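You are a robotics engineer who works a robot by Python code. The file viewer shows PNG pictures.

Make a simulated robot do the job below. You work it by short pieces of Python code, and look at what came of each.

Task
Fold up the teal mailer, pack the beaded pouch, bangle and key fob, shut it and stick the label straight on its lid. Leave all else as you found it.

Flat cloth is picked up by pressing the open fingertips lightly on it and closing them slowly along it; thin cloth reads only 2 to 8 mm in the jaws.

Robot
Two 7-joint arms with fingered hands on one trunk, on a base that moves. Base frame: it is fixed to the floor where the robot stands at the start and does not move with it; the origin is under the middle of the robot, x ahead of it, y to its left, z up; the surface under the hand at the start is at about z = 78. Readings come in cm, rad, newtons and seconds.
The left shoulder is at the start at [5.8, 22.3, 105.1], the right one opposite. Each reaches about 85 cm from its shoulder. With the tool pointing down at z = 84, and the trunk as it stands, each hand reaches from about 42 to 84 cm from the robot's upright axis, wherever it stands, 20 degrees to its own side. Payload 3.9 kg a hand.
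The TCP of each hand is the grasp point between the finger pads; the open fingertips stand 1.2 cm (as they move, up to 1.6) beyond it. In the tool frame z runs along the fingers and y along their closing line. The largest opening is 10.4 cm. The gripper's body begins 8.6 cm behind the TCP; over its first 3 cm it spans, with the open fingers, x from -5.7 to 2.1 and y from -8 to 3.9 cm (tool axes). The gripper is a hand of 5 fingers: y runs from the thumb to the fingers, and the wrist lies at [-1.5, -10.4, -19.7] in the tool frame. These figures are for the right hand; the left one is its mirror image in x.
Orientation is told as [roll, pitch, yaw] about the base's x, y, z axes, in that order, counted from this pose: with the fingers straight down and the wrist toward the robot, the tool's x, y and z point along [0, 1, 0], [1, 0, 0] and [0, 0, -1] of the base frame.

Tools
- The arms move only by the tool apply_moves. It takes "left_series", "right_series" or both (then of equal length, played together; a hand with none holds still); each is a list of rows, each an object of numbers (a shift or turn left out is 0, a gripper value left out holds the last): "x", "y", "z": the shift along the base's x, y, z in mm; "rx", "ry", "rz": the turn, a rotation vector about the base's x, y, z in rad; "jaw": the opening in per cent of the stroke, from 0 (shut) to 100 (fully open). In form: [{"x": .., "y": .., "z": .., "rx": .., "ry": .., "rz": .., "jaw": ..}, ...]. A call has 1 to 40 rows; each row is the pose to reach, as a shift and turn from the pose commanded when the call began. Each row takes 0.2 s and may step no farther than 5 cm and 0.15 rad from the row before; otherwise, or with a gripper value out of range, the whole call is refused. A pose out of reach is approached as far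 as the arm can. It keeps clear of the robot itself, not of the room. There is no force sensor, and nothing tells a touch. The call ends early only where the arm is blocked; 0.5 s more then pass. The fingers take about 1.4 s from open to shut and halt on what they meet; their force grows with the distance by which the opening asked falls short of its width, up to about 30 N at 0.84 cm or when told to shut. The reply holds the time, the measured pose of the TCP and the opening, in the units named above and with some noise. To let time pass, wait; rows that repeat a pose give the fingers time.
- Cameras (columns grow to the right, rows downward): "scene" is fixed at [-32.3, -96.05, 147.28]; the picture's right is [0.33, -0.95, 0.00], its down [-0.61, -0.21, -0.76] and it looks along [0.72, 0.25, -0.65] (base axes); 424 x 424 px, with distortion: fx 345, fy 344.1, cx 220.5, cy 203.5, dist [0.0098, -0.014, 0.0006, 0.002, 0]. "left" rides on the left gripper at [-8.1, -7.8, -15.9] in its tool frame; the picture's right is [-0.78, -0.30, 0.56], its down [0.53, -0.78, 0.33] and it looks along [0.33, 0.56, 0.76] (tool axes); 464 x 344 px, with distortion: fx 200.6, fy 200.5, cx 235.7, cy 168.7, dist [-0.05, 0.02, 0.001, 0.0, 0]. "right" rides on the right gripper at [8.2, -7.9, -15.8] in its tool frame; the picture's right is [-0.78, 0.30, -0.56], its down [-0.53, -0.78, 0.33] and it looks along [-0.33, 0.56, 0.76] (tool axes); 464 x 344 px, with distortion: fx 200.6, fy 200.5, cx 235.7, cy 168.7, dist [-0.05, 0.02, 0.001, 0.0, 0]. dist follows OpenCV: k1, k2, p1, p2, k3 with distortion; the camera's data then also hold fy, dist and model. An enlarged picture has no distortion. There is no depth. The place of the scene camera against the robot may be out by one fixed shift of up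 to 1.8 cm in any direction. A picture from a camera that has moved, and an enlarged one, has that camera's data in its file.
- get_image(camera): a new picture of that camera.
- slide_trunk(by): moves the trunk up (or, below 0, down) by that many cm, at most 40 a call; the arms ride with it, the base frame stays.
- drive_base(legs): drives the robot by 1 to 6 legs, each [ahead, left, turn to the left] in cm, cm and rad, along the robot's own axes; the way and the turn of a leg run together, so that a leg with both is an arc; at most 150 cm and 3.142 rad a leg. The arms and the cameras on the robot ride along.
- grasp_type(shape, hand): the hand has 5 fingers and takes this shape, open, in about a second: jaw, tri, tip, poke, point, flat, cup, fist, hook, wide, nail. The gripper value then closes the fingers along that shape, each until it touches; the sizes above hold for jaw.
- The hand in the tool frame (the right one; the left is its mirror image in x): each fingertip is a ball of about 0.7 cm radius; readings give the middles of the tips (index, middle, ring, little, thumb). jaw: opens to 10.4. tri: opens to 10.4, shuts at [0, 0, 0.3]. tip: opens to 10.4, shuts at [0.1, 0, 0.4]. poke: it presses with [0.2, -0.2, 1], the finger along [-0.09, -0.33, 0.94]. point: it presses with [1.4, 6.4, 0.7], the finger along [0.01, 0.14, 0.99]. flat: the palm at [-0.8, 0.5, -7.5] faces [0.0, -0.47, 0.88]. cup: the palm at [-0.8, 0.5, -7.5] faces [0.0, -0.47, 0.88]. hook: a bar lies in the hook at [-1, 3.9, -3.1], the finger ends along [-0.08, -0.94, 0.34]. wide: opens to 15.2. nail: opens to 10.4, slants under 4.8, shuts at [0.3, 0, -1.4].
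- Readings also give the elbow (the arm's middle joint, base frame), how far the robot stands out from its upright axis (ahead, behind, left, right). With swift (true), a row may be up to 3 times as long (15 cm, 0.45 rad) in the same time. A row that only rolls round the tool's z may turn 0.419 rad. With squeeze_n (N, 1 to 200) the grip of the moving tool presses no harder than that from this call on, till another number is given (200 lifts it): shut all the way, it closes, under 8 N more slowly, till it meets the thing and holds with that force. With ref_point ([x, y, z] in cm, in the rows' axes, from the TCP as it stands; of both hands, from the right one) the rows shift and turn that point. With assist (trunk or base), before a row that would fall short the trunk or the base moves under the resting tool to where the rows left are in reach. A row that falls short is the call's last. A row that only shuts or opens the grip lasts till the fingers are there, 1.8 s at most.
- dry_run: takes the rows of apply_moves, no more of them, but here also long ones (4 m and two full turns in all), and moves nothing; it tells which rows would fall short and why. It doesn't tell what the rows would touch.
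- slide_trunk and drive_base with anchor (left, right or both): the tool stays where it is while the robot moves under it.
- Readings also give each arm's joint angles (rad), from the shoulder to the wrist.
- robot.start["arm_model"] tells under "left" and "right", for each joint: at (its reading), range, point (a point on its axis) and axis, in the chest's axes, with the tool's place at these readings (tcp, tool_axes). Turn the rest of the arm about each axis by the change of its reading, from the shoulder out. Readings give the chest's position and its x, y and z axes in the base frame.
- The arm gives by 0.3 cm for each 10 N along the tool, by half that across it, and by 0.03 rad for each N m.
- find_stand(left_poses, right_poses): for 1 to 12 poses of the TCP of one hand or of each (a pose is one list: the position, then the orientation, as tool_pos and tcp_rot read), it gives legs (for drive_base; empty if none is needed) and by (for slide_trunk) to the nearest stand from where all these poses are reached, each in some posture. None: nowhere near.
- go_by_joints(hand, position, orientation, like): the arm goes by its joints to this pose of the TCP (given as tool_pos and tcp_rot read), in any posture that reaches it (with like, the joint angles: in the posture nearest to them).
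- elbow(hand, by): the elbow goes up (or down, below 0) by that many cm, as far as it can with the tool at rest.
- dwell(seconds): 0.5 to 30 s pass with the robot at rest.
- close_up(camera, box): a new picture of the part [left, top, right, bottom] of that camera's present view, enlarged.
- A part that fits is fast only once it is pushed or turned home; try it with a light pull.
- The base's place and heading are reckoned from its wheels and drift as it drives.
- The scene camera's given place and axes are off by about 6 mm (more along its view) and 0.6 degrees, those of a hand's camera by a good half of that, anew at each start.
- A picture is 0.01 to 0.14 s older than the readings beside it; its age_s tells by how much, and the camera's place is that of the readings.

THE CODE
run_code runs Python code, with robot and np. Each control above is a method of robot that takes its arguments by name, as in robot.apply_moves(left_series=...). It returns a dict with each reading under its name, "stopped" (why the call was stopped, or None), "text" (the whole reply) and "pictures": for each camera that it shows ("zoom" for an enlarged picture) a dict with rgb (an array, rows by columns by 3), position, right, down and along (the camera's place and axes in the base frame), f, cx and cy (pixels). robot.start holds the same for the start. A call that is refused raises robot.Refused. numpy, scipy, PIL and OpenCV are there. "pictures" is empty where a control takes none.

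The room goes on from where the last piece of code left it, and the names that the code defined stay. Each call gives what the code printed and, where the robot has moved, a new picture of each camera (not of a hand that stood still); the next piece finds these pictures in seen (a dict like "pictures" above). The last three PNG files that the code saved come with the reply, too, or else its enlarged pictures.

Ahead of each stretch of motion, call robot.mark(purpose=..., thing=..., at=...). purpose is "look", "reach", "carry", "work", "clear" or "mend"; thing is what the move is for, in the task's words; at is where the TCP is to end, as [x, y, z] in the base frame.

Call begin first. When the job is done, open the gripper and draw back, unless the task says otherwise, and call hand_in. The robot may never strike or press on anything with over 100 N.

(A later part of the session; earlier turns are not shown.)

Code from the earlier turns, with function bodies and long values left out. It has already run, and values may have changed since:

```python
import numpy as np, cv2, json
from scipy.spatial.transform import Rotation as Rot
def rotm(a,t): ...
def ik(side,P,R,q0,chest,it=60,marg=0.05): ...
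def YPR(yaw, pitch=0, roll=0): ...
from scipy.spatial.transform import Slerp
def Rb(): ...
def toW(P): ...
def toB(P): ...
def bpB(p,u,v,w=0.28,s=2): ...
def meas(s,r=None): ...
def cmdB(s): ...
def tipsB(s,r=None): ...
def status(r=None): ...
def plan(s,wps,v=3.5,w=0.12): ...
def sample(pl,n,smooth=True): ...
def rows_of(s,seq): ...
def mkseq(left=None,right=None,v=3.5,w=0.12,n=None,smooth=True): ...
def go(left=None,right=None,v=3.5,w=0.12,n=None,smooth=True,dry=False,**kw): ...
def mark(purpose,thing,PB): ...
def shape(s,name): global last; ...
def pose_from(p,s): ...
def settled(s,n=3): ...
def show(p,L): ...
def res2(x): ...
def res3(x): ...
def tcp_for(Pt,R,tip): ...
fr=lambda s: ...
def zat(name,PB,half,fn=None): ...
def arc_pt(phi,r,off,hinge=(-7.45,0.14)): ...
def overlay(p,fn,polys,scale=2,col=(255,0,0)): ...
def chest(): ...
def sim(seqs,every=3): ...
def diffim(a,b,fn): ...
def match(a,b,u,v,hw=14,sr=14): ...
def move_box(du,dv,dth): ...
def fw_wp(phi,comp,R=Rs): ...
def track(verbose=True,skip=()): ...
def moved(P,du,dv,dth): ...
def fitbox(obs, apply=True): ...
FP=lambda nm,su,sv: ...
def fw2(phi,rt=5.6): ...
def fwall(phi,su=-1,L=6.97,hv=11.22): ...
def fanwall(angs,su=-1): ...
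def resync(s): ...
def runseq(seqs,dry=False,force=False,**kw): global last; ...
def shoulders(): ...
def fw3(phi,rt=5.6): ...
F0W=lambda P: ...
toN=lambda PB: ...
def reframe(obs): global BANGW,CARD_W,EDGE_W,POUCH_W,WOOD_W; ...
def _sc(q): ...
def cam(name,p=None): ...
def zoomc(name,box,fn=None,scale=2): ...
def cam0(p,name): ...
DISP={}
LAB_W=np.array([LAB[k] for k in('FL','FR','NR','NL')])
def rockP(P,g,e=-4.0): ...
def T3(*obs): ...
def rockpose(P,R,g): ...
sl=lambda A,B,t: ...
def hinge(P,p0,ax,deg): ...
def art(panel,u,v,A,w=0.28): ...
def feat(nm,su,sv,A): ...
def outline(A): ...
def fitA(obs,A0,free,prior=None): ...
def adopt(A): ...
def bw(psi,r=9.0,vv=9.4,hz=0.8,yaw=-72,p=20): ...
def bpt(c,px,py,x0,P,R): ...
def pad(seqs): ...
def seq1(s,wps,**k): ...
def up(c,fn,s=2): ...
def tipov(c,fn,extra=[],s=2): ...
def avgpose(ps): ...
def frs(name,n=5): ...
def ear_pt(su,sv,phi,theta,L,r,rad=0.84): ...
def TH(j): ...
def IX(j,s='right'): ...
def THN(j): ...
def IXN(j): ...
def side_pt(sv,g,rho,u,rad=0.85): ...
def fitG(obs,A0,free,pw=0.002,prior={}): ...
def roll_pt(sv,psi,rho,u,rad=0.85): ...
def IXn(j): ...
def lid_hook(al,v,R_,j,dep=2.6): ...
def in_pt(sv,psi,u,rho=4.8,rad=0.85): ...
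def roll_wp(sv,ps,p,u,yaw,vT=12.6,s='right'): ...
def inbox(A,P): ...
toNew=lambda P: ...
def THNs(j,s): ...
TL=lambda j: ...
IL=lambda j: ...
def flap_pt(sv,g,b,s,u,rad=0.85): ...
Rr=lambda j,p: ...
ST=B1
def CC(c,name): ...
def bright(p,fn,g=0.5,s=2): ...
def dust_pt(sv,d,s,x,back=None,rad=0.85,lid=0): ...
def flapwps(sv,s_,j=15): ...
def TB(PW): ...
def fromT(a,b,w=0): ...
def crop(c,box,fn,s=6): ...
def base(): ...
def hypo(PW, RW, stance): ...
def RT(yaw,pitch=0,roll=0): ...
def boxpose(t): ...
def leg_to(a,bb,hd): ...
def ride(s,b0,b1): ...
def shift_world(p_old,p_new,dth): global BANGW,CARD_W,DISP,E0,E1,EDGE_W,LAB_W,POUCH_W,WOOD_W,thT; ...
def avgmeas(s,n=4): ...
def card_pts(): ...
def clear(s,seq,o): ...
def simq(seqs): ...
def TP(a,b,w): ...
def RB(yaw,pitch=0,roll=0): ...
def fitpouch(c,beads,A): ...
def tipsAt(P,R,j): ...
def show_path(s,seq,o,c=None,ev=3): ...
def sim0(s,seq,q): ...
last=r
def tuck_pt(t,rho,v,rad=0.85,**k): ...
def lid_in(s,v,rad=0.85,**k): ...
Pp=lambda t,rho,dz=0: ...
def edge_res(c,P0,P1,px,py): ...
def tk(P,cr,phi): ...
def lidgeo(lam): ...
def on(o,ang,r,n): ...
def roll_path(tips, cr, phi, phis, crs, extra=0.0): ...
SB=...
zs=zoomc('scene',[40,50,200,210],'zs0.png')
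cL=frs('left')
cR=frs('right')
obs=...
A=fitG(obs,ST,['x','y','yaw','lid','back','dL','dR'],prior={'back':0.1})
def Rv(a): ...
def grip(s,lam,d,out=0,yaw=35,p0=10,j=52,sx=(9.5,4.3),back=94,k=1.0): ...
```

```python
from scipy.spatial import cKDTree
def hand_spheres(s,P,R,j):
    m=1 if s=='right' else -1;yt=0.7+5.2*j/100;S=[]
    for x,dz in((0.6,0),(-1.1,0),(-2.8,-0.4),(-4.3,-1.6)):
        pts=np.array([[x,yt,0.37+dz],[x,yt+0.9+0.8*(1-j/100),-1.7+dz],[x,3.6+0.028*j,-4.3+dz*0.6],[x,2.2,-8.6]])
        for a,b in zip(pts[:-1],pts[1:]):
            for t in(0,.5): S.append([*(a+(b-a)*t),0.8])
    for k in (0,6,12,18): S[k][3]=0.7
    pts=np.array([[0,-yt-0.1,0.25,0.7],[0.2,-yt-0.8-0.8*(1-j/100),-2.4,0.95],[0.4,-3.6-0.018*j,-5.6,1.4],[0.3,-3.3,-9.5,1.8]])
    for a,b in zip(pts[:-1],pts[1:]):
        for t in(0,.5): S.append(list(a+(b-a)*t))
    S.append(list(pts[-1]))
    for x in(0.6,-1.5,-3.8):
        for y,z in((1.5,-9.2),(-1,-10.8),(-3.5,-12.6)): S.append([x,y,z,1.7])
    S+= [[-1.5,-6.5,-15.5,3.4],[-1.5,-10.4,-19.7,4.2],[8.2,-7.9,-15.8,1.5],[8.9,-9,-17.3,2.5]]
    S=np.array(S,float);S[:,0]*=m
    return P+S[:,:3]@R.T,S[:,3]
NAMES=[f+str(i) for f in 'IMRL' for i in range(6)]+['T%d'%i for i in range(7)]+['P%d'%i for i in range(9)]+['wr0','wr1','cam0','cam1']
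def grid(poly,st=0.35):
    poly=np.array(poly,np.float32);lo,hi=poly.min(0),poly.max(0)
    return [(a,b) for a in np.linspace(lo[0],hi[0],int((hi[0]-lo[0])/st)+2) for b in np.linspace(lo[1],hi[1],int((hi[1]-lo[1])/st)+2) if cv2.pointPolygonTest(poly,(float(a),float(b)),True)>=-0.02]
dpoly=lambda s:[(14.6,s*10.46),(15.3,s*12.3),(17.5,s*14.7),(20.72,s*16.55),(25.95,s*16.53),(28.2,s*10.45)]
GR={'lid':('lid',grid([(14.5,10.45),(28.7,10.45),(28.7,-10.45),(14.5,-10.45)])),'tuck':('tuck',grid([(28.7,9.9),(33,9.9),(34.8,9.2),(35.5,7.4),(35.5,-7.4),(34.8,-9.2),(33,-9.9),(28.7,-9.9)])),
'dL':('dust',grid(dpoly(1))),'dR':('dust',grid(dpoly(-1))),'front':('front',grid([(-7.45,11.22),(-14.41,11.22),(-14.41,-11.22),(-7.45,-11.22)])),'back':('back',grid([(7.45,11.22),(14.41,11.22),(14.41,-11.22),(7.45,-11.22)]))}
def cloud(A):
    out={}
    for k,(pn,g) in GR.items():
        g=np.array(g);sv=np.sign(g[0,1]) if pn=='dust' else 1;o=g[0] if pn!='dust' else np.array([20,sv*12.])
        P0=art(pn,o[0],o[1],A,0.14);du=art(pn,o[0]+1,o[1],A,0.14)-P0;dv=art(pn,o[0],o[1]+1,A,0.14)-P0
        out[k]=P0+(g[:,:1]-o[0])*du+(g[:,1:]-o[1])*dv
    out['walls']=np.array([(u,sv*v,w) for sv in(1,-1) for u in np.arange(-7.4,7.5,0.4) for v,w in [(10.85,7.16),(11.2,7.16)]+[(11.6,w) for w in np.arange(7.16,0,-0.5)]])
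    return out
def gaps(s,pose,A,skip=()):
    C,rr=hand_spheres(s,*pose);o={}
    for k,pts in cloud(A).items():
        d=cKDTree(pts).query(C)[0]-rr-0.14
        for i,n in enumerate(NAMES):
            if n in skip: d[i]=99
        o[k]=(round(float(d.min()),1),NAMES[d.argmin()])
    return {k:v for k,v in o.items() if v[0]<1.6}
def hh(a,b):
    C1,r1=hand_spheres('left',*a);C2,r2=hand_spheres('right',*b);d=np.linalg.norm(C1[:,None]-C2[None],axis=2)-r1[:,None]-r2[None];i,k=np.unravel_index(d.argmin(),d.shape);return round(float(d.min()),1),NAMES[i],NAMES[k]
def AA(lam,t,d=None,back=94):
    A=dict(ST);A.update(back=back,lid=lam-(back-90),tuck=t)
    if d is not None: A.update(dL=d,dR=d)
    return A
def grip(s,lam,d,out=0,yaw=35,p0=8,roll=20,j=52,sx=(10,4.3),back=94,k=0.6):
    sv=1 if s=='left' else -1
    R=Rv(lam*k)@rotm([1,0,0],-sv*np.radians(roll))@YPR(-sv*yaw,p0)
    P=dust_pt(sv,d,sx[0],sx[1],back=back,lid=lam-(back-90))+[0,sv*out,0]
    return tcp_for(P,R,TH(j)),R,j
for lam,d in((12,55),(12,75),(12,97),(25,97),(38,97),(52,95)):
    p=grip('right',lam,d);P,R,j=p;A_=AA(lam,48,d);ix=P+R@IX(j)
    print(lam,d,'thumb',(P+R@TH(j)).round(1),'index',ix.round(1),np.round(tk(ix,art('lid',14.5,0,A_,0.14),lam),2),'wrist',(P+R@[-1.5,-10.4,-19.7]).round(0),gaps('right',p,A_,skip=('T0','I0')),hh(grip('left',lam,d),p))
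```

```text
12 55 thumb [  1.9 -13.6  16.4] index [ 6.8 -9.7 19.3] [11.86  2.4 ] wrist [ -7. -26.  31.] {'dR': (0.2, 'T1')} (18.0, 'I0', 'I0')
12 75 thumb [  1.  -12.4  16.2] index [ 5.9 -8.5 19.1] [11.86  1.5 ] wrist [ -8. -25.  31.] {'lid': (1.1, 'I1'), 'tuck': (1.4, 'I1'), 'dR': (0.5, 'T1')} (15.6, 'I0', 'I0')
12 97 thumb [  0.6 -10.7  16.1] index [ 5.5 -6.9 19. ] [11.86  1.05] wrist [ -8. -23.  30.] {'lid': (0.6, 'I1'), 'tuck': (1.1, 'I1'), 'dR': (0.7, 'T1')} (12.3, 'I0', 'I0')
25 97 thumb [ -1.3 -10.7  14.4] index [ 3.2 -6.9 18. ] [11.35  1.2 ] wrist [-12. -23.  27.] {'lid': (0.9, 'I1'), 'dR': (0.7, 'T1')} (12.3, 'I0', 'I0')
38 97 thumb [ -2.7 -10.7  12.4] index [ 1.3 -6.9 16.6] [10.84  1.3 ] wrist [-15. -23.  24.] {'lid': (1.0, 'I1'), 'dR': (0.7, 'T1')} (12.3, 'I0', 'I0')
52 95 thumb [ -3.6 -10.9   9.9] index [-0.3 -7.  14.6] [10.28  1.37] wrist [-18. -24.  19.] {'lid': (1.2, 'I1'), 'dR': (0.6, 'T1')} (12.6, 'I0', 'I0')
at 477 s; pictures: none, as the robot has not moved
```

```python
PL0,RL0,jL0=cmdB('left');PR0,RR0,jR0=cmdB('right')
crA=art('lid',28.7,0,ST,0.14)
def crs_(lam): return art('lid',28.7,0,AA(lam,100,back=95.5),0.14)
d1=crs_(13)-crA;d2=crs_(21)-crA;print(d1,d2)
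gL=grip('left',12,55,out=3.0,j=56);gR=grip('right',12,55,out=3.0,j=56)
slerp=lambda Ra,Rb_,t:Slerp([0,1],Rot.from_matrix([Ra,Rb_]))(t).as_matrix()
thL=lambda p,R,j:tcp_for(p,R,TH(j))
wl=[(PL0+d1,RL0,jL0,0.55),(PL0+d2,RL0,jL0,0.55),(PL0+d2+[0.2,0.1,2.0],RL0,jL0,0.8),
    (thL([-6.3,5.6,24.3],slerp(RL0,gL[1],.15),58),slerp(RL0,gL[1],.15),58,1.4),
    (thL([-3.8,13.5,24.0],slerp(RL0,gL[1],.6),58),slerp(RL0,gL[1],.6),58,2.6),
    (thL([0.3,17.4,20.3],gL[1],56),gL[1],56,2.4),(*gL,1.8)]
wr=[(thL([-8.5,-6,11.5],slerp(RR0,gR[1],.12),44),slerp(RR0,gR[1],.12),44,2.2),
    (thL([-8.5,-16,14],slerp(RR0,gR[1],.45),48),slerp(RR0,gR[1],.45),48,2.4),
    (thL([-4.5,-21.5,16.3],slerp(RR0,gR[1],.8),56),slerp(RR0,gR[1],.8),56,2.0),
    (thL([0.8,-20.3,16.8],gR[1],56),gR[1],56,1.6),(*gR,1.2)]
sl=seq1('left',wl);sr=seq1('right',wr,n=len(sl));print(len(sl),len(sr))
SC=pad({'left':sl,'right':sr})
for i,(a,b) in enumerate(zip(SC['left'],SC['right'])):
    print(i,a[0].round(1),b[0].round(1),'L',gaps('left',a,AA(12,48)) if i>9 else gaps('left',a,AA(5.6+15*min(1,i/6),100-15*min(1,i/6))),'R',gaps('right',b,AA(20,85)),gaps('right',b,AA(12,48)),hh(a,b)[0])
o=sim(SC,3);runseq(SC,dry=True)
c=clear('right',SC['right'],o)
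print([TB(toW(o['right'][i][1][3])).round(0).tolist() for i in range(0,len(sl),3)])
```

```text
[-1.81  0.   -0.29] [-3.7   0.   -0.87]
23 23
0 [-0.9  1.7 19.8] [-4.6 -1.3 13.3] L {'lid': (0.7, 'L0'), 'tuck': (-0.6, 'R0')} R {'tuck': (-0.4, 'M3')} {} 3.4
1 [-1.5  1.7 19.7] [-5.8 -2.7 13.6] L {'lid': (0.6, 'L0'), 'tuck': (-0.6, 'M0')} R {'tuck': (-0.1, 'M2')} {} 4.8
2 [-2.   1.7 19.6] [-6.7 -4.1 13.9] L {'lid': (0.6, 'L0'), 'tuck': (-0.7, 'M0')} R {'tuck': (0.5, 'M2')} {} 5.3
3 [-2.6  1.7 19.5] [-7.1 -5.7 14.2] L {'lid': (0.5, 'L0'), 'tuck': (-0.7, 'M0')} R {'tuck': (0.6, 'M1')} {} 5.6
4 [-3.2  1.7 19.3] [-7.1 -7.4 14.6] L {'lid': (0.6, 'L0'), 'tuck': (-0.7, 'M0')} R {'tuck': (0.5, 'I1')} {} 5.8
5 [-3.9  1.7 19.1] [-7.  -9.3 15. ] L {'lid': (0.6, 'L0'), 'tuck': (-0.7, 'M0')} R {'tuck': (0.5, 'I1')} {} 6.7
6 [-4.3  1.7 18.9] [ -6.9 -11.3  15.5] L {'lid': (0.5, 'L0'), 'tuck': (-0.7, 'M0')} R {'tuck': (1.1, 'I1')} {} 8.1
7 [-4.4  1.7 19. ] [ -6.7 -13.2  15.9] L {'lid': (0.6, 'L0'), 'tuck': (-0.6, 'M0')} R {} {} 9.6
8 [-4.3  1.7 19.8] [ -6.5 -14.9  16.4] L {'lid': (1.1, 'R0'), 'tuck': (0.2, 'M0')} R {} {} 11.2
9 [-4.2  1.8 20.9] [ -6.2 -16.3  16.8] L {'lid': (1.5, 'R0'), 'tuck': (1.1, 'M0')} R {} {} 12.5
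10 [-4.1  1.9 22.2] [ -5.3 -17.7  17.4] L {'tuck': (-0.8, 'I1')} R {} {} 14.0
11 [-4.   2.3 24. ] [ -4.1 -19.   17.9] L {'tuck': (-0.4, 'I0')} R {} {} 15.6
12 [-3.9  2.7 25.5] [ -2.8 -19.9  18.3] L {'tuck': (1.1, 'I0')} R {} {} 17.1
13 [-3.7  3.4 25.9] [ -1.6 -20.2  18.5] L {} R {} {} 18.1
14 [-3.2  5.5 25.9] [ -0.3 -20.   18.5] L {} R {} {} 20.1
15 [-2.3  8.5 25.8] [  1.2 -19.7  18.6] L {} R {} {} 22.8
16 [-1.2 11.2 25.8] [  2.5 -19.3  18.6] L {} R {} {} 25.0
17 [ 0.1 13.1 25.2] [  3.4 -18.8  18.6] L {} R {} {} 26.3
18 [ 1.7 14.8 23.8] [  3.9 -18.2  18.6] L {} R {} {} 27.2
19 [ 3.  15.7 22.2] [  4.2 -17.4  18.5] L {} R {} {} 27.2
20 [ 3.8 15.7 20.7] [  4.5 -16.5  18.4] L {} R {} {} 26.1
21 [ 4.5 15.3 19.1] [  4.6 -15.4  18.3] L {} R {} {} 24.6
22 [ 4.7 14.9 18.2] [  4.7 -14.9  18.2] L {} R {} {} 23.6
left 0 tcp [-0.9  1.7 19.8] elbow [-15.  44.  28.] wrist [-12.  14.  35.] q [ 1.4  0.4 -1.3  1.8  0.7 -1.1  0.8] err 0.0
left 3 tcp [-2.6  1.7 19.5] elbow [-15.  44.  28.] wrist [-13.  14.  34.] q [ 1.4  0.4 -1.3  1.9  0.6 -1.1  0.9] err 0.0
left 6 tcp [-4.3  1.7 18.9] elbow [-15.  44.  27.] wrist [-15.  14.  34.] q [ 1.3  0.4 -1.3  1.9  0.6 -1.2  0.9] err 0.0
left 9 tcp [-4.2  1.8 20.9] elbow [-15.  44.  28.] wrist [-15.  15.  36.] q [ 1.4  0.4 -1.3  1.9  0.7 -1.2  0.9] err 0.0
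left 12 tcp [-3.9  2.7 25.5] elbow [-14.  44.  31.] wrist [-15.  16.  40.] q [ 1.5  0.4 -1.2  2.   0.8 -1.2  0.9] err 0.0
left 15 tcp [-2.3  8.5 25.8] elbow [-16.  50.  30.] wrist [-13.  22.  40.] q [ 1.4  0.6 -1.1  2.   0.8 -1.1  0.9] err 0.0
left 18 tcp [ 1.7 14.8 23.8] elbow [-20.  56.  28.] wrist [-10.  29.  37.] q [ 1.3  0.8 -1.1  2.   0.9 -0.9  0.8] err 0.0
left 21 tcp [ 4.5 15.3 19.1] elbow [-21.  56.  26.] wrist [-7. 30. 32.] q [ 1.2  0.8 -1.1  1.9  0.8 -0.8  0.8] err 0.0
left 22 tcp [ 4.7 14.9 18.2] elbow [-21.  56.  25.] wrist [-7. 29. 31.] q [ 1.2  0.8 -1.1  1.9  0.8 -0.8  0.8] err 0.0
right 0 tcp [-4.6 -1.3 13.3] elbow [-54. -15.   4.] wrist [-27.  -5.  13.] q [-0.   0.3 -0.4  2.1 -0.7 -0.4  0.9] err 0.0
right 3 tcp [-7.1 -5.7 14.2] elbow [-55. -24.   8.] wrist [-29. -10.  16.] q [-0.   0.6 -0.3  2.3 -0.5 -0.4  1. ] err 0.0
right 6 tcp [ -6.9 -11.3  15.5] elbow [-54. -33.  17.] wrist [-28. -19.  20.] q [ 0.1  1.  -0.3  2.2 -0.2 -0.3  1.1] err 0.0
right 9 tcp [ -6.2 -16.3  16.8] elbow [-52. -38.  28.] wrist [-25. -26.  24.] q [ 0.3  1.3 -0.5  2.1  0.2 -0.1  1.2] err 0.0
right 12 tcp [ -2.8 -19.9  18.3] elbow [-47. -39.  38.] wrist [-19. -32.  28.] q [ 2.   1.3 -2.2  1.8  0.   0.2  1.6] err 0.0
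right 15 tcp [  1.2 -19.7  18.6] elbow [-40. -37.  41.] wrist [-12. -33.  30.] q [ 2.   1.1 -2.3  1.5  0.   0.5  1.8] err 0.0
right 18 tcp [  3.9 -18.2  18.6] elbow [-36. -34.  42.] wrist [ -8. -33.  31.] q [ 2.   0.9 -2.3  1.4  0.   0.6  1.8] err 0.0
right 21 tcp [  4.6 -15.4  18.3] elbow [-35. -34.  42.] wrist [ -7. -30.  31.] q [ 2.   0.9 -2.3  1.4  0.   0.5  1.8] err 0.0
right 22 tcp [  4.7 -14.9  18.2] elbow [-35. -34.  42.] wrist [ -7. -29.  31.] q [ 2.   0.9 -2.3  1.4  0.   0.5  1.8] err 0.0
DRY 23 every row is in reach
min: arm axis-card, cam-card, tcp-card, elbow w, cam-wall, wrist-wall [20.1 29.8 33.1  4.1 37.9 29.7] at rows [14 14 12  0 18 18] max err 0.02
[[-58.0, -18.0], [-66.0, -15.0], [-74.0, -9.0], [-77.0, -5.0], [-74.0, 0.0], [-69.0, 5.0], [-65.0, 7.0], [-64.0, 8.0]]
at 477 s; pictures: scene
```

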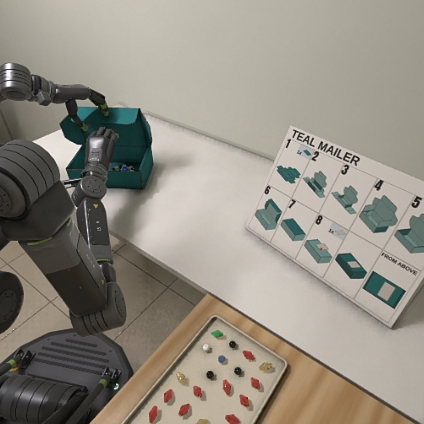

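```python
def simq2(s,seq,q=None):
    q=np.array(last[s+'_joint angles']) if q is None else q;L=[]
    for P,R,j in seq:
        q,ep,er,pts=ik(s,toW(P),Rb()@R,q,chest(),it=25,marg=0.01);L.append((q.copy(),toB(pts),ep))
    return L
def summ(s,L,ev=3):
    Q=np.array([l[0] for l in L]);print(s,'max dq',np.abs(np.diff(Q,axis=0)).max(0).round(2),'q2max',Q[:,1].max().round(2),'err',round(max(l[2] for l in L),2))
    for i in sorted(set(list(range(0,len(L),ev))+[len(L)-1])): print('  ',i,L[i][0].round(1),'elbow T',TB(toW(L[i][1][3])).round(0),round(L[i][1][3][2]))
for yaw,roll in((35,20),(28,12)):
    gR=grip('right',12,55,out=3.0,j=56,yaw=yaw,roll=roll)
    R1=YPR(4,55);R2=YPR(6,36);R3=slerp(YPR(8,18),gR[1],.35)
    wr=[(thL([-9.5,-4.5,12.0],R1,44),R1,44,2.4),(thL([-8.5,-15,14.5],R2,48),R2,48,2.4),(thL([-2.5,-21,16.0],R3,56),R3,56,2.0),
        (thL([1.5,-20.0,16.6],slerp(R3,gR[1],.7),56),slerp(R3,gR[1],.7),56,1.6),(*gR,1.2)]
    sr=seq1('right',wr,n=23)
    tail=[grip('right',12,d,yaw=yaw,roll=roll,j=49) for d in(55,70,85,97)]+[grip('right',l,97,yaw=yaw,roll=roll,j=49) for l in range(16,53,4)]
    print(yaw,roll,len(sr));summ('right',simq2('right',sr+tail))
```

```text
35 20 23
right max dq [0.13 0.1  0.09 0.11 0.21 0.1  0.18] q2max 1.19 err 0.0
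   0 [-0.   0.3 -0.4  2.2 -0.7 -0.4  0.9] elbow T [-58. -18.] 4
   3 [ 0.   0.6 -0.4  2.3 -0.4 -0.6  0.9] elbow T [-65. -14.] 8
   6 [ 0.2  0.9 -0.4  2.4 -0.  -0.8  0.9] elbow T [-71.  -8.] 14
   9 [ 0.3  1.1 -0.4  2.2  0.4 -0.7  0.8] elbow T [-74.  -4.] 21
   12 [ 0.7  1.2 -0.6  2.   1.  -0.7  0.4] elbow T [-73.  -0.] 26
   15 [ 0.9  1.  -0.7  1.7  1.4 -0.8 -0.1] elbow T [-69.   3.] 25
   18 [ 1.   0.9 -0.7  1.4  1.7 -0.9 -0.4] elbow T [-65.   5.] 24
   21 [ 1.   0.8 -0.7  1.4  1.7 -1.  -0.5] elbow T [-63.   6.] 23
   24 [ 1.   0.8 -0.7  1.5  1.7 -0.9 -0.4] elbow T [-63.   5.] 23
   27 [ 0.9  0.9 -0.7  1.6  1.6 -0.8 -0.3] elbow T [-64.   5.] 22
   30 [ 0.8  0.9 -0.7  1.7  1.6 -0.6 -0.4] elbow T [-67.   2.] 21
   33 [ 0.6  1.  -0.6  1.8  1.7 -0.5 -0.6] elbow T [-69.  -0.] 19
   36 [ 0.4  0.9 -0.5  1.8  1.8 -0.4 -0.9] elbow T [-69.  -3.] 17
28 12 23
right max dq [0.12 0.1  0.08 0.1  0.18 0.1  0.15] q2max 1.17 err 0.0
   0 [-0.   0.3 -0.4  2.2 -0.7 -0.4  0.9] elbow T [-58. -18.] 4
   3 [ 0.   0.6 -0.4  2.3 -0.4 -0.7  0.9] elbow T [-65. -14.] 8
   6 [ 0.2  0.9 -0.4  2.4 -0.  -0.8  0.9] elbow T [-71.  -8.] 14
   9 [ 0.4  1.1 -0.4  2.2  0.4 -0.8  0.8] elbow T [-74.  -4.] 22
   12 [ 0.7  1.2 -0.6  2.   0.9 -0.7  0.4] elbow T [-72.  -0.] 25
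   15 [ 0.9  1.  -0.7  1.7  1.3 -0.9  0.1] elbow T [-68.   3.] 25
   18 [ 1.   0.9 -0.7  1.5  1.4 -0.9 -0.2] elbow T [-65.   5.] 24
   21 [ 1.   0.9 -0.7  1.5  1.5 -0.9 -0.2] elbow T [-64.   6.] 24
   24 [ 1.   0.8 -0.7  1.6  1.4 -0.9 -0.1] elbow T [-63.   6.] 23
   27 [ 1.   0.9 -0.7  1.7  1.3 -0.8  0. ] elbow T [-64.   5.] 23
   30 [ 0.8  0.9 -0.7  1.9  1.2 -0.7  0. ] elbow T [-67.   3.] 22
   33 [ 0.7  1.  -0.7  1.9  1.1 -0.5  0. ] elbow T [-69.   0.] 21
   36 [ 0.5  1.  -0.6  2.   0.9 -0.3  0. ] elbow T [-70.  -2.] 19
at 477 s; pictures: none, as the robot has not moved
```

```python
GK=dict(yaw=30,roll=15)
for lam,d in((12,55),(12,97),(30,97),(52,95)):
    p=grip('right',lam,d,j=46,**GK);P,R,j=p;A_=AA(lam,48,d);ix=P+R@IX(j)
    print(lam,d,'index',ix.round(1),np.round(tk(ix,art('lid',14.5,0,A_,0.14),lam),2),gaps('right',p,A_,skip=('T0','I0')))
gL=grip('left',12,55,out=3.0,j=54,**GK);gR=grip('right',12,55,out=3.0,j=54,**GK)
wl=[(PL0+d1,RL0,jL0,0.5),(PL0+d2,RL0,jL0,0.5),(PL0+d2+[0.2,0.1,2.0],RL0,jL0,0.9),
    (thL([-6.3,5.6,24.3],slerp(RL0,gL[1],.15),58),slerp(RL0,gL[1],.15),58,1.6),
    (thL([-3.8,13.5,24.0],slerp(RL0,gL[1],.6),58),slerp(RL0,gL[1],.6),58,2.8),
    (thL([0.3,17.4,20.3],gL[1],54),gL[1],54,2.4),(*gL,1.8)]
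R1=YPR(4,56);R2=YPR(6,36);R3=slerp(YPR(8,18),gR[1],.35)
wr=[(thL([-10.3,-3.5,11.8],R1,44),R1,44,2.6),(thL([-10,-14,14.0],R2,46),R2,46,2.4),(thL([-4,-21,16.0],R3,54),R3,54,2.0),
    (thL([1.0,-20.0,16.6],slerp(R3,gR[1],.7),54),slerp(R3,gR[1],.7),54,1.6),(*gR,1.2)]
sl=seq1('left',wl);sr=seq1('right',wr,n=len(sl));print(len(sl),len(sr))
SC=pad({'left':sl,'right':sr})
for i,(a,b) in enumerate(zip(SC['left'],SC['right'])):
    Ai=AA(5.6+15.4*min(1,(i+1)/8),100-15*min(1,(i+1)/8),back=95.5) if i<10 else AA(12,48)
    print(i,a[0].round(1),b[0].round(1),'L',gaps('left',a,Ai),'R',gaps('right',b,Ai),hh(a,b)[0])
summ('right',simq2('right',sr));runseq(SC,dry=True)
```

```text
12 55 index [  6.7 -10.3  18.7] [11.24  2.18] {'dR': (0.0, 'T1')}
12 97 index [ 5.4 -7.4 18.4] [11.24  0.83] {'lid': (0.4, 'I1'), 'tuck': (1.1, 'I2'), 'dR': (0.6, 'T1')}
30 97 index [ 2.5 -7.4 16.9] [10.57  0.95] {'lid': (0.7, 'I1'), 'dR': (0.5, 'T1')}
52 95 index [-0.1 -7.6 14. ] [9.75 0.99] {'lid': (0.8, 'M0'), 'dR': (0.5, 'T1')}
23 23
0 [-0.9  1.7 19.8] [-5.2 -1.  13.4] L {'lid': (0.2, 'L0'), 'tuck': (-0.7, 'R0')} R {} 3.2
1 [-1.4  1.7 19.7] [-7.4 -1.9 13.9] L {'lid': (0.3, 'L0'), 'tuck': (-0.7, 'R0')} R {} 4.4
2 [-1.9  1.7 19.6] [-8.7 -3.1 14.4] L {'lid': (0.3, 'L0'), 'tuck': (-0.7, 'R0')} R {} 5.7
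3 [-2.4  1.7 19.5] [-8.8 -4.5 14.8] L {'lid': (0.3, 'L0'), 'tuck': (-0.7, 'R0')} R {} 6.2
4 [-2.9  1.7 19.4] [-8.6 -6.3 15.1] L {'lid': (0.3, 'L0'), 'tuck': (-0.7, 'M0')} R {} 6.2
5 [-3.5  1.7 19.2] [-8.4 -8.4 15.4] L {'lid': (0.4, 'L0'), 'tuck': (-0.7, 'M0')} R {} 6.8
6 [-4.1  1.7 19. ] [ -8.2 -10.6  15.6] L {'lid': (0.4, 'L0'), 'tuck': (-0.7, 'R0')} R {'tuck': (1.4, 'I1')} 7.9
7 [-4.4  1.7 18.9] [ -7.8 -12.5  15.9] L {'lid': (0.4, 'L0'), 'tuck': (-0.7, 'M0')} R {} 9.3
8 [-4.3  1.7 19.2] [ -7.5 -14.1  16.1] L {'lid': (0.6, 'L0'), 'tuck': (-0.4, 'M0')} R {} 10.5
9 [-4.2  1.8 20.3] [ -6.8 -15.5  16.4] L {'lid': (1.0, 'R0'), 'tuck': (0.6, 'M0')} R {} 11.9
10 [-4.1  1.9 21.5] [ -5.7 -17.   16.6] L {'tuck': (-0.7, 'M1')} R {} 13.3
11 [-4.   2.2 23.4] [ -4.4 -18.3  16.8] L {'tuck': (-0.6, 'I0')} R {} 15.0
12 [-3.9  2.7 25.2] [ -3.  -19.4  17.1] L {'tuck': (0.8, 'I0')} R {} 16.9
13 [-3.7  3.4 25.9] [ -1.6 -20.   17.3] L {'tuck': (1.5, 'I0')} R {} 18.4
14 [-3.1  5.5 25.8] [ -0.4 -20.1  17.5] L {} R {} 20.7
15 [-2.1  8.7 25.7] [  1.1 -19.9  17.7] L {} R {} 23.7
16 [-1.  11.4 25.6] [  2.5 -19.5  17.9] L {} R {} 26.0
17 [ 0.3 13.4 24.9] [  3.6 -19.   18.1] L {} R {} 27.3
18 [ 1.9 15.1 23.5] [  4.1 -18.5  18.1] L {} R {} 28.1
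19 [ 3.1 15.9 21.9] [  4.4 -17.7  18.1] L {} R {} 28.1
20 [ 4.  15.8 20.4] [  4.6 -16.8  18.1] L {} R {} 26.9
21 [ 4.6 15.5 18.8] [  4.8 -15.7  18. ] L {} R {} 25.3
22 [ 4.8 15.1 17.9] [  4.8 -15.1  17.9] L {} R {} 24.3
right max dq [0.13 0.11 0.08 0.1  0.2  0.1  0.17] q2max 1.21 err 0.0
   0 [-0.   0.3 -0.4  2.2 -0.7 -0.4  0.9] elbow T [-58. -19.] 4
   3 [-0.   0.6 -0.4  2.4 -0.5 -0.7  0.9] elbow T [-65. -15.] 7
   6 [ 0.1  0.9 -0.3  2.4 -0.  -0.8  0.9] elbow T [-71.  -8.] 15
   9 [ 0.3  1.1 -0.4  2.3  0.5 -0.7  0.8] elbow T [-74.  -4.] 23
   12 [ 0.7  1.2 -0.6  2.   1.  -0.7  0.4] elbow T [-73.  -1.] 26
   15 [ 0.9  1.  -0.7  1.7  1.3 -0.9  0. ] elbow T [-69.   3.] 25
   18 [ 1.   0.9 -0.7  1.5  1.5 -0.9 -0.3] elbow T [-65.   5.] 24
   21 [ 1.   0.9 -0.7  1.5  1.5 -0.9 -0.3] elbow T [-63.   6.] 23
   22 [ 1.   0.8 -0.7  1.5  1.6 -0.9 -0.3] elbow T [-63.   6.] 23
DRY 23 every row is in reach
at 477 s; pictures: scene
```

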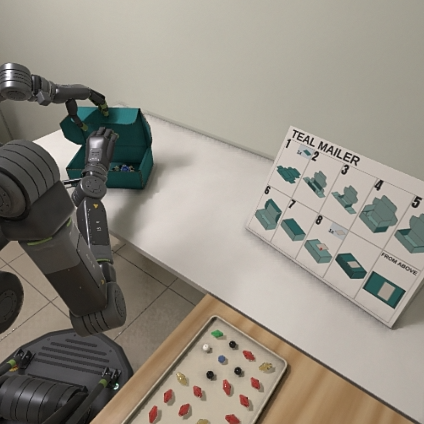

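```python
mark('work','lid of the teal mailer',SC['left'][7][0])
r=runseq({s:q[:8] for s,q in SC.items()});status()
zs0=zoomc('scene',[40,50,200,210],'zs0.png');overlay(zs0,'c2.png',outline(AA(20,88,back=95.5)))
mark('reach','dust flaps of the teal mailer',SC['left'][-1][0])
r=runseq({s:q[8:] for s,q in SC.items()});status()
zs=zoomc('scene',[40,50,200,210],'zs0.png')
cL=frs('left');cR=frs('right')
A=AA(12,48)
overlay(zs,'zs.png',outline(A));overlay(cL,'c1.png',outline(A));overlay(zs0,'c2.png',outline(AA(20,88,back=95.5)))
```

```text
t 479.4 stopped None
left jaw tcpB [-4.51  1.8  19.36] meas-cmd [-0.15  0.11  0.44] rot [-0.001, -0.01, -0.003] open 6.05 elbowB [-15.  44.  27.] q [ 1.36  0.39 -1.31  1.98  0.6  -1.16  0.94]
   tips tool [[-0.71, 3.69, 0.34], [1.06, 3.79, 0.38], [2.67, 3.66, 0.1], [4.34, 3.93, -1.2], [-0.01, -3.79, 0.35]] 
   tipsB [[-2.49, -1.24, 20.33], [-1.16, -0.06, 20.34], [-0.17, 1.23, 20.57], [0.86, 2.54, 21.89], [-6.92, 4.23, 17.71]]
right jaw tcpB [ -7.99 -12.36  15.85] meas-cmd [-0.14  0.17 -0.03] rot [-0.006, -0.007, -0.006] open 4.74 elbowB [-51. -33.  17.] q [ 0.17  0.96 -0.32  2.37  0.13 -0.82  0.85]
   tips tool [[0.61, 3.02, 0.42], [-1.07, 3.07, 0.3], [-2.8, 3.07, 0.0], [-4.25, 3.19, -1.24], [-0.03, -3.13, 0.3]] 
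   tipsB [[-5.45, -11.5, 17.43], [-5.33, -13.17, 17.57], [-5.36, -14.91, 17.81], [-5.91, -16.41, 18.86], [-10.22, -12.62, 13.65]]
t 483.5 stopped None
left jaw tcpB [ 4.66 15.22 17.95] meas-cmd [-0.12  0.16  0.02] rot [0.002, -0.003, 0.002] open 5.66 elbowB [-19.  55.  26.] q [ 1.22  0.74 -1.15  1.93  0.7  -0.94  0.91]
   tips tool [[-0.6, 3.5, 0.37], [1.07, 3.58, 0.38], [2.64, 3.57, 0.08], [4.31, 3.81, -1.17], [0.04, -3.58, 0.3]] 
   tipsB [[7.3, 13.06, 19.0], [8.24, 14.42, 18.76], [8.98, 15.83, 18.79], [9.75, 17.53, 19.76], [1.82, 16.74, 16.35]]
right jaw tcpB [  4.84 -14.94  17.64] meas-cmd [ 0.05  0.13 -0.29] rot [-0.003, -0.002, -0.006] open 5.6 elbowB [-36. -32.  23.] q [ 0.96  0.83 -0.62  1.52  1.5  -0.96 -0.27]
   tips tool [[0.67, 3.53, 0.35], [-1.06, 3.57, 0.27], [-2.84, 3.5, -0.05], [-4.23, 3.68, -1.22], [-0.11, -3.57, 0.27]] 
   tipsB [[7.47, -12.71, 18.73], [8.38, -14.18, 18.55], [9.17, -15.8, 18.53], [9.76, -17.27, 19.46], [2.03, -16.51, 16.07]]
left pos sd [0. 0. 0.] ang sd [0. 0. 0.]
right pos sd [0. 0. 0.] ang sd [0. 0. 0.]
at 484 s; pictures: scene, right, left, zs.png, c1.png, c2.png
```

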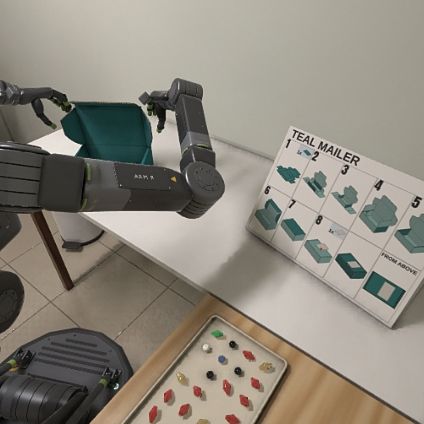

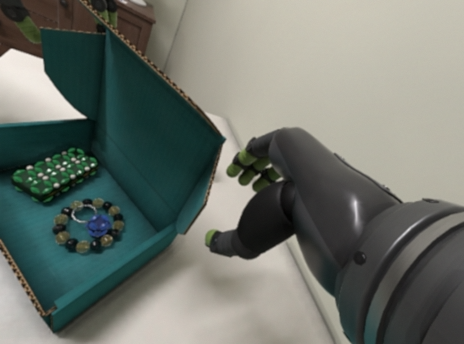

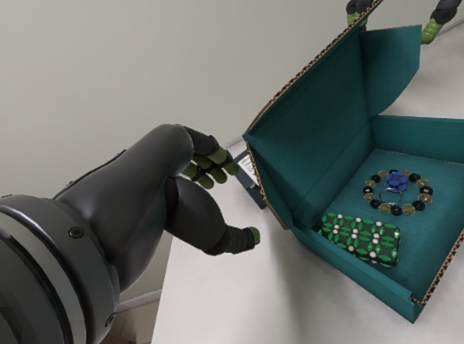

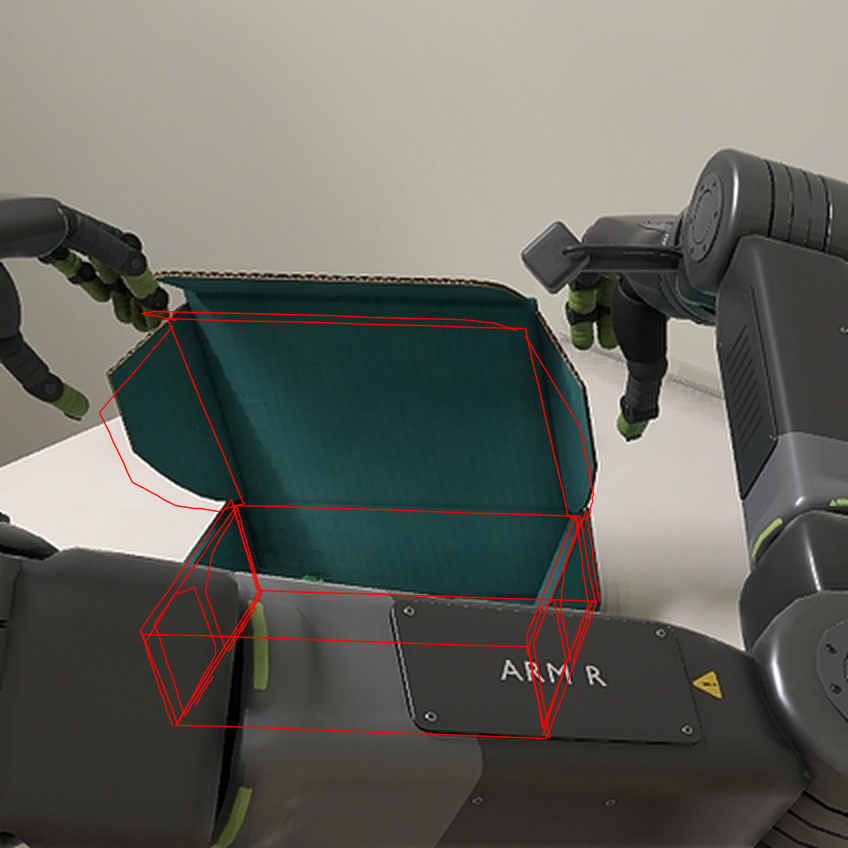

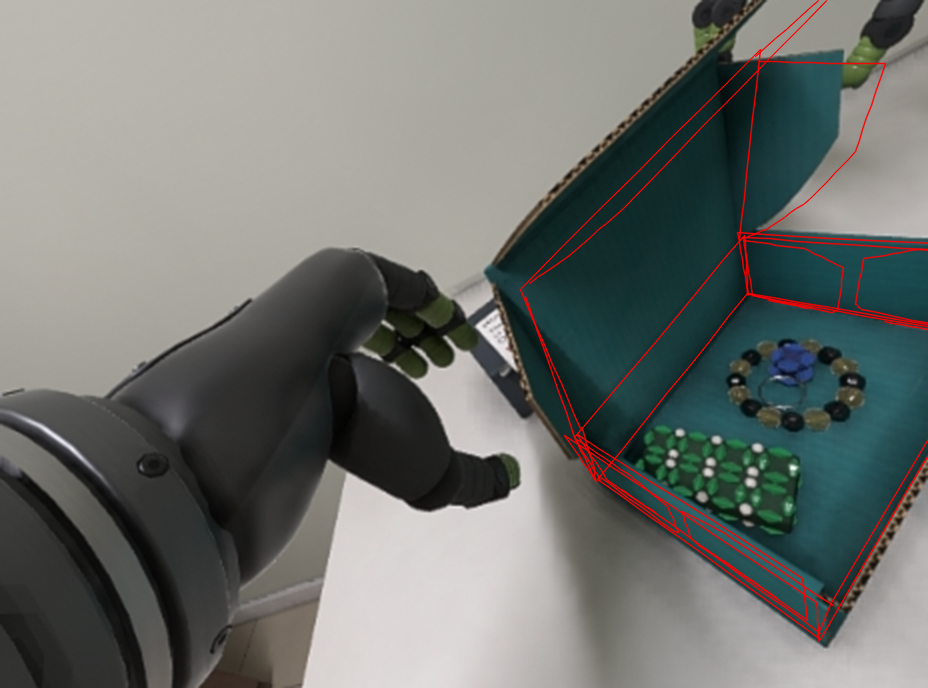

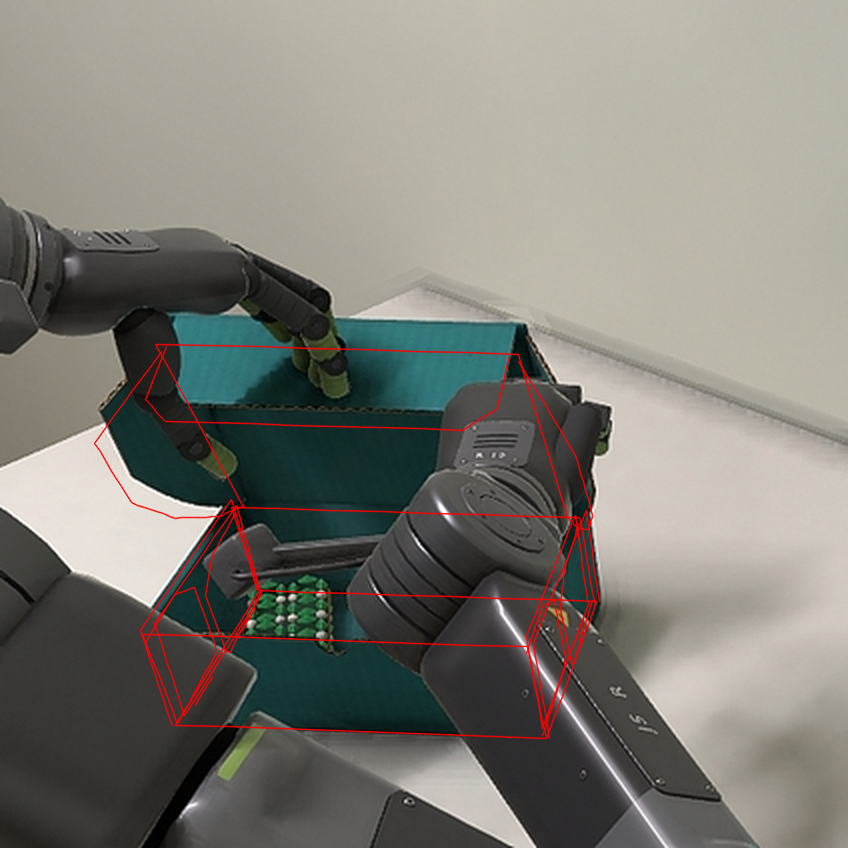

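```python
def tipmarks(): return [[p] for s in('left','right') for p in tipsB(s,last)]
overlay(cR,'c2.png',tipmarks());overlay(cL,'c1.png',tipmarks());overlay(zs,'zs.png',tipmarks())
```

```text
at 484 s; pictures: c2.png, c1.png, zs.png
```

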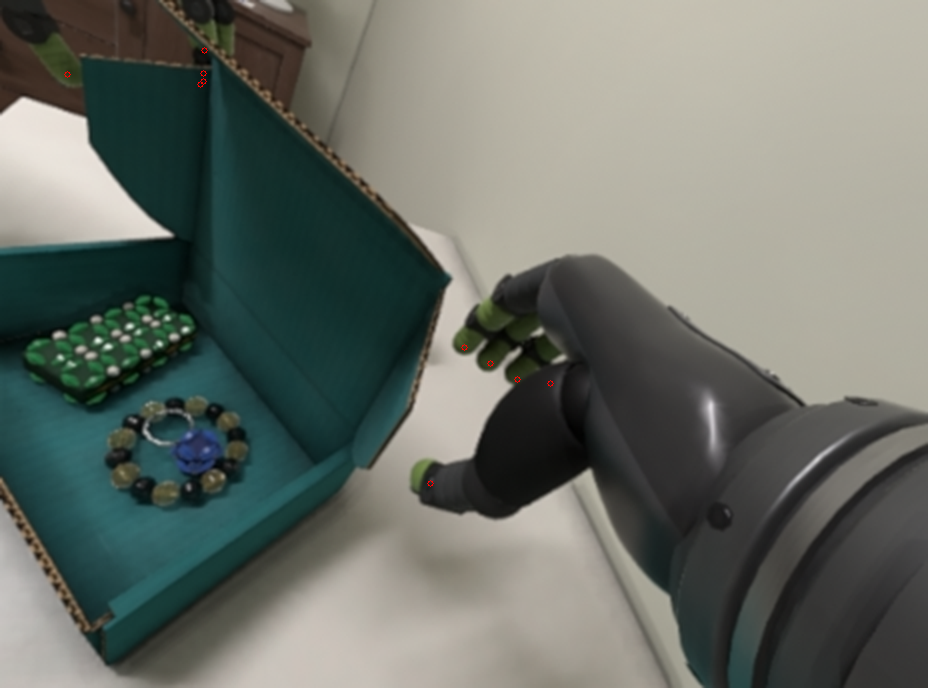

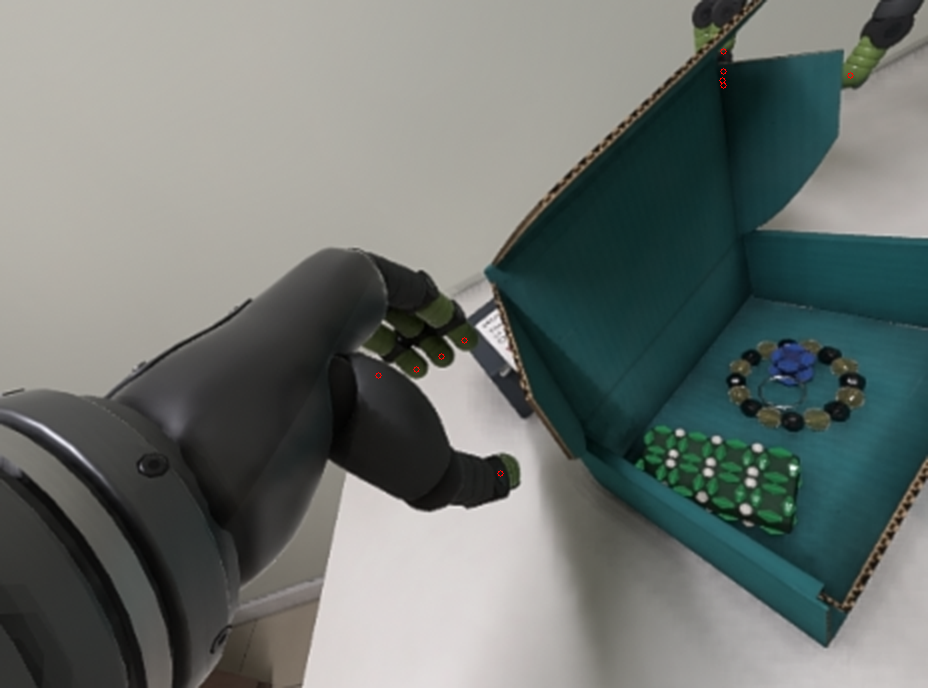

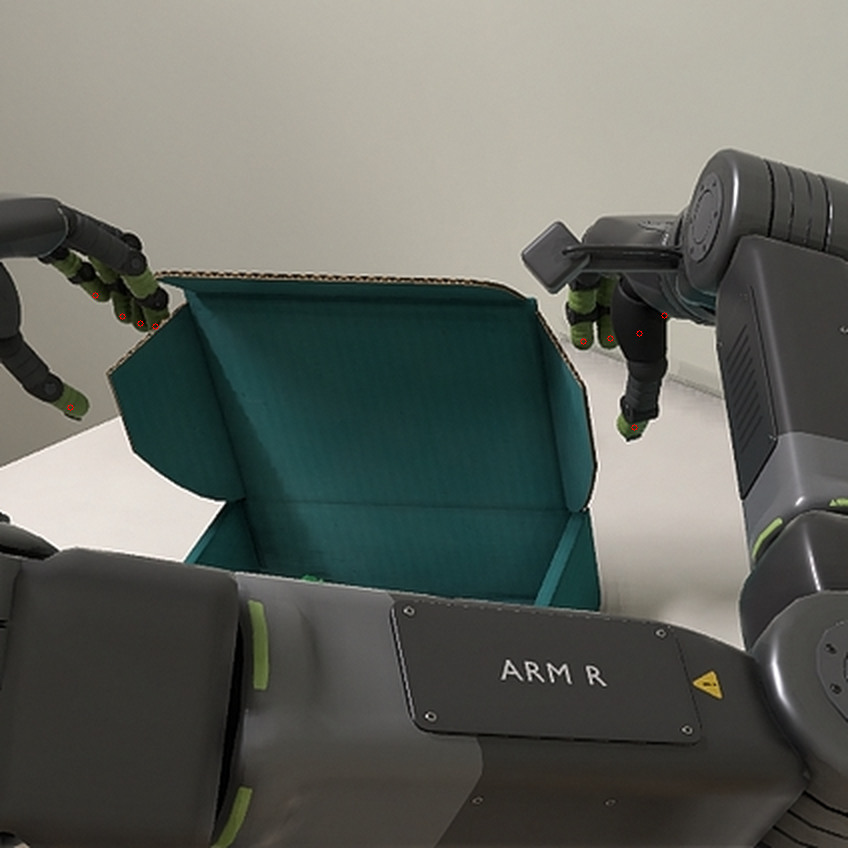

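```python
obs=[(zs,'lid',28.78,-10.43,0.14,535,299),(zs,'lid',28.78,10.43,0.14,186,289),(zs,'dust',25.95,16.53,0.14,108,374),(zs,'dust',20.72,16.55,0.14,134,451),(zs,'dust',25.95,-16.53,0.14,586,382),(zs,'base',7.5,-11.74,0.0,601,600),
(cL,'lid',28.78,10.43,0.14,488,271),(cL,'dust',25.95,16.53,0.14,525,396),(cL,'dust',20.72,16.55,0.14,571,458),(cL,'dust',25.95,-16.53,0.14,842,51),(cL,'dust',20.72,-16.55,0.14,838,135),(cL,'front',-14.41,11.22,0.14,840,607),(cL,'base',-7.5,11.74,0,828,646),
(cR,'lid',28.78,-10.43,0.14,449,279),(cR,'dust',25.95,-16.53,0.14,412,404),(cR,'dust',20.72,-16.55,0.14,368,467),(cR,'dust',25.95,16.53,0.14,82,57),(cR,'dust',20.72,16.55,0.14,89,140),(cR,'front',-14.41,-11.22,0.14,94,627),(cR,'base',-7.5,-11.74,0,112,665)]
A=fitG(obs,AA(1,48,back=91),['x','y','yaw','lid','back','dL','dR','front'],prior={'back':0.05})
for t in (42,46,50,54):
    A['tuck']=t;P0,P1=art('tuck',28.7+6.8,8,A,0.14),art('tuck',28.7+6.8,-8,A,0.14)
    print(t,np.round([edge_res(zs,P0,P1,220,274),edge_res(zs,P0,P1,440,280),edge_res(cL,P0,P1,600,152),edge_res(cL,P0,P1,720,36),edge_res(cR,P0,P1,300,130),edge_res(cR,P0,P1,200,40)],2))
A['tuck']=48
overlay(cR,'c2.png',outline(A));overlay(cL,'c1.png',outline(A));overlay(zs,'zs.png',outline(A))
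```

```text
{'x': -0.1, 'y': -0.07, 'yaw': 0.48, 'lid': -5.86, 'back': 95.25, 'dL': 56.14, 'dR': 55.85, 'front': 86.53} res [0.07 0.16 0.1  0.24 0.17 0.29 0.35 0.06 0.02 0.47 0.22 0.05 0.25 0.23 0.14 0.17 0.13 0.28 0.21 0.39]
42 [1.81 1.87 2.24 1.93 1.99 1.88]
46 [1.36 1.41 1.77 1.51 1.53 1.46]
50 [0.89 0.95 1.28 1.07 1.06 1.03]
54 [0.42 0.47 0.77 0.63 0.57 0.58]
at 484 s; pictures: c2.png, c1.png, zs.png
```

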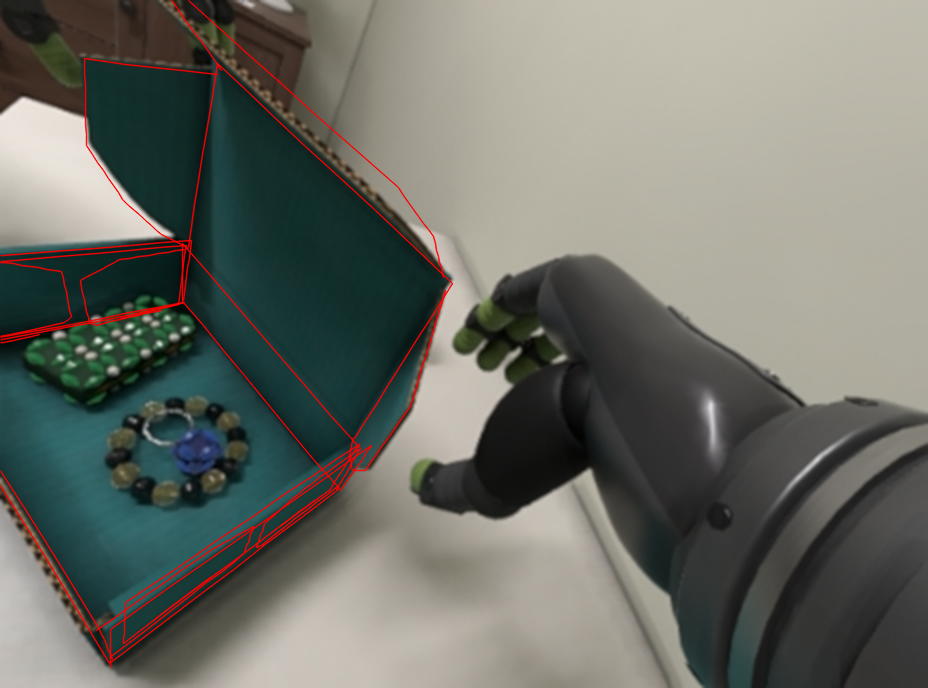

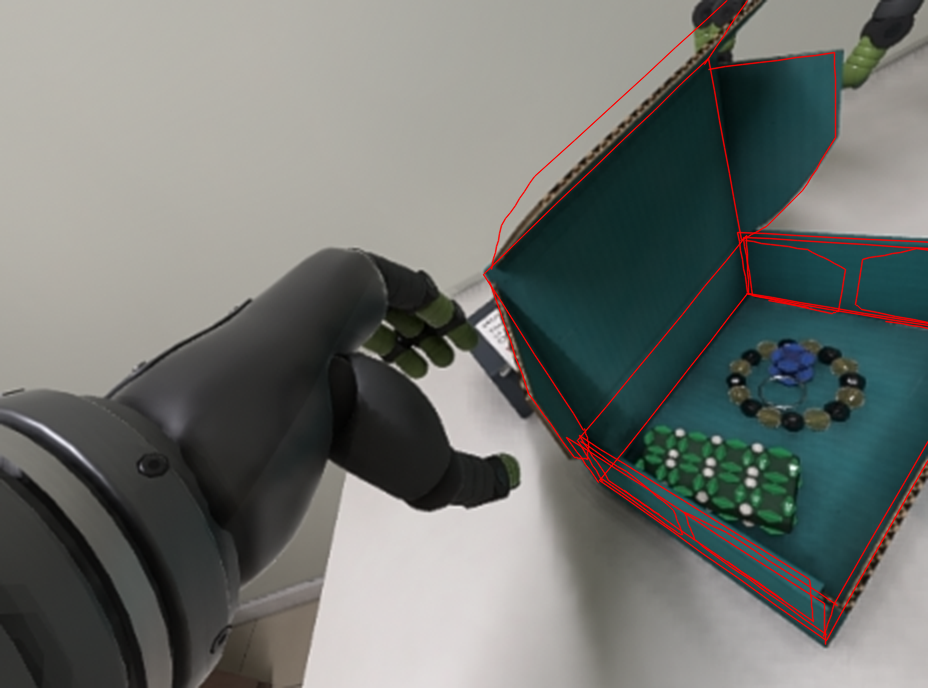

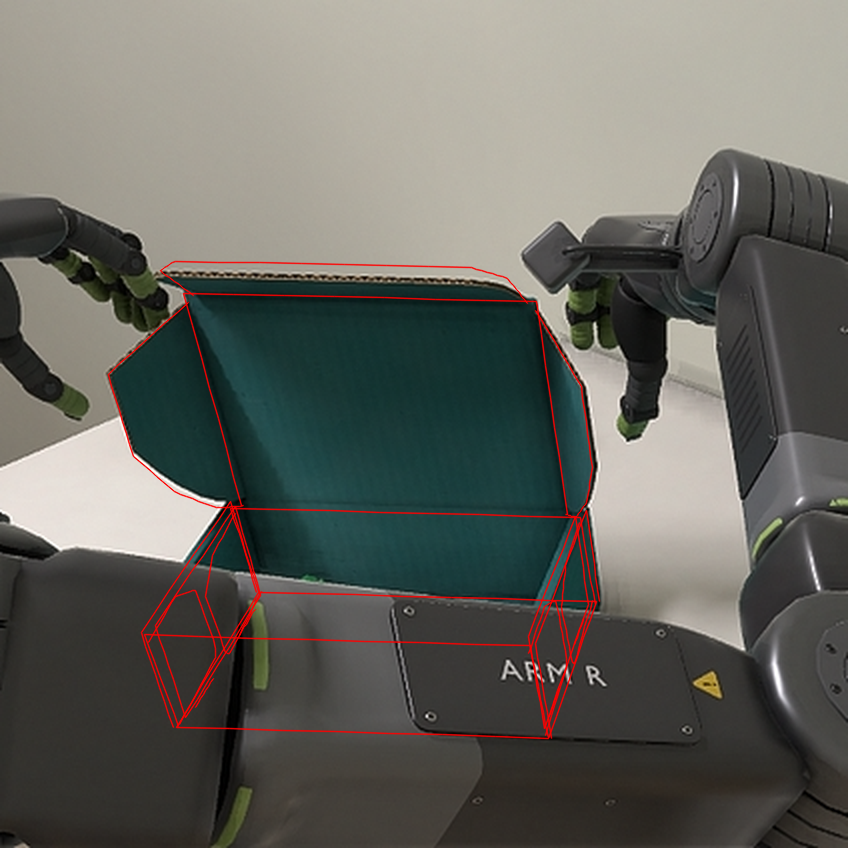

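```python
zL=zoomc('left',[215,105,295,165],'c1.png');zR=zoomc('right',[185,105,265,165],'c2.png')
zL2=zoomc('left',[330,0,430,140],'zs.png')
print(zL['rgb'].shape,zL2['rgb'].shape)
```

```text
(348, 464, 3) (348, 464, 3)
at 484 s; pictures: c1.png, c2.png, zs.png
```

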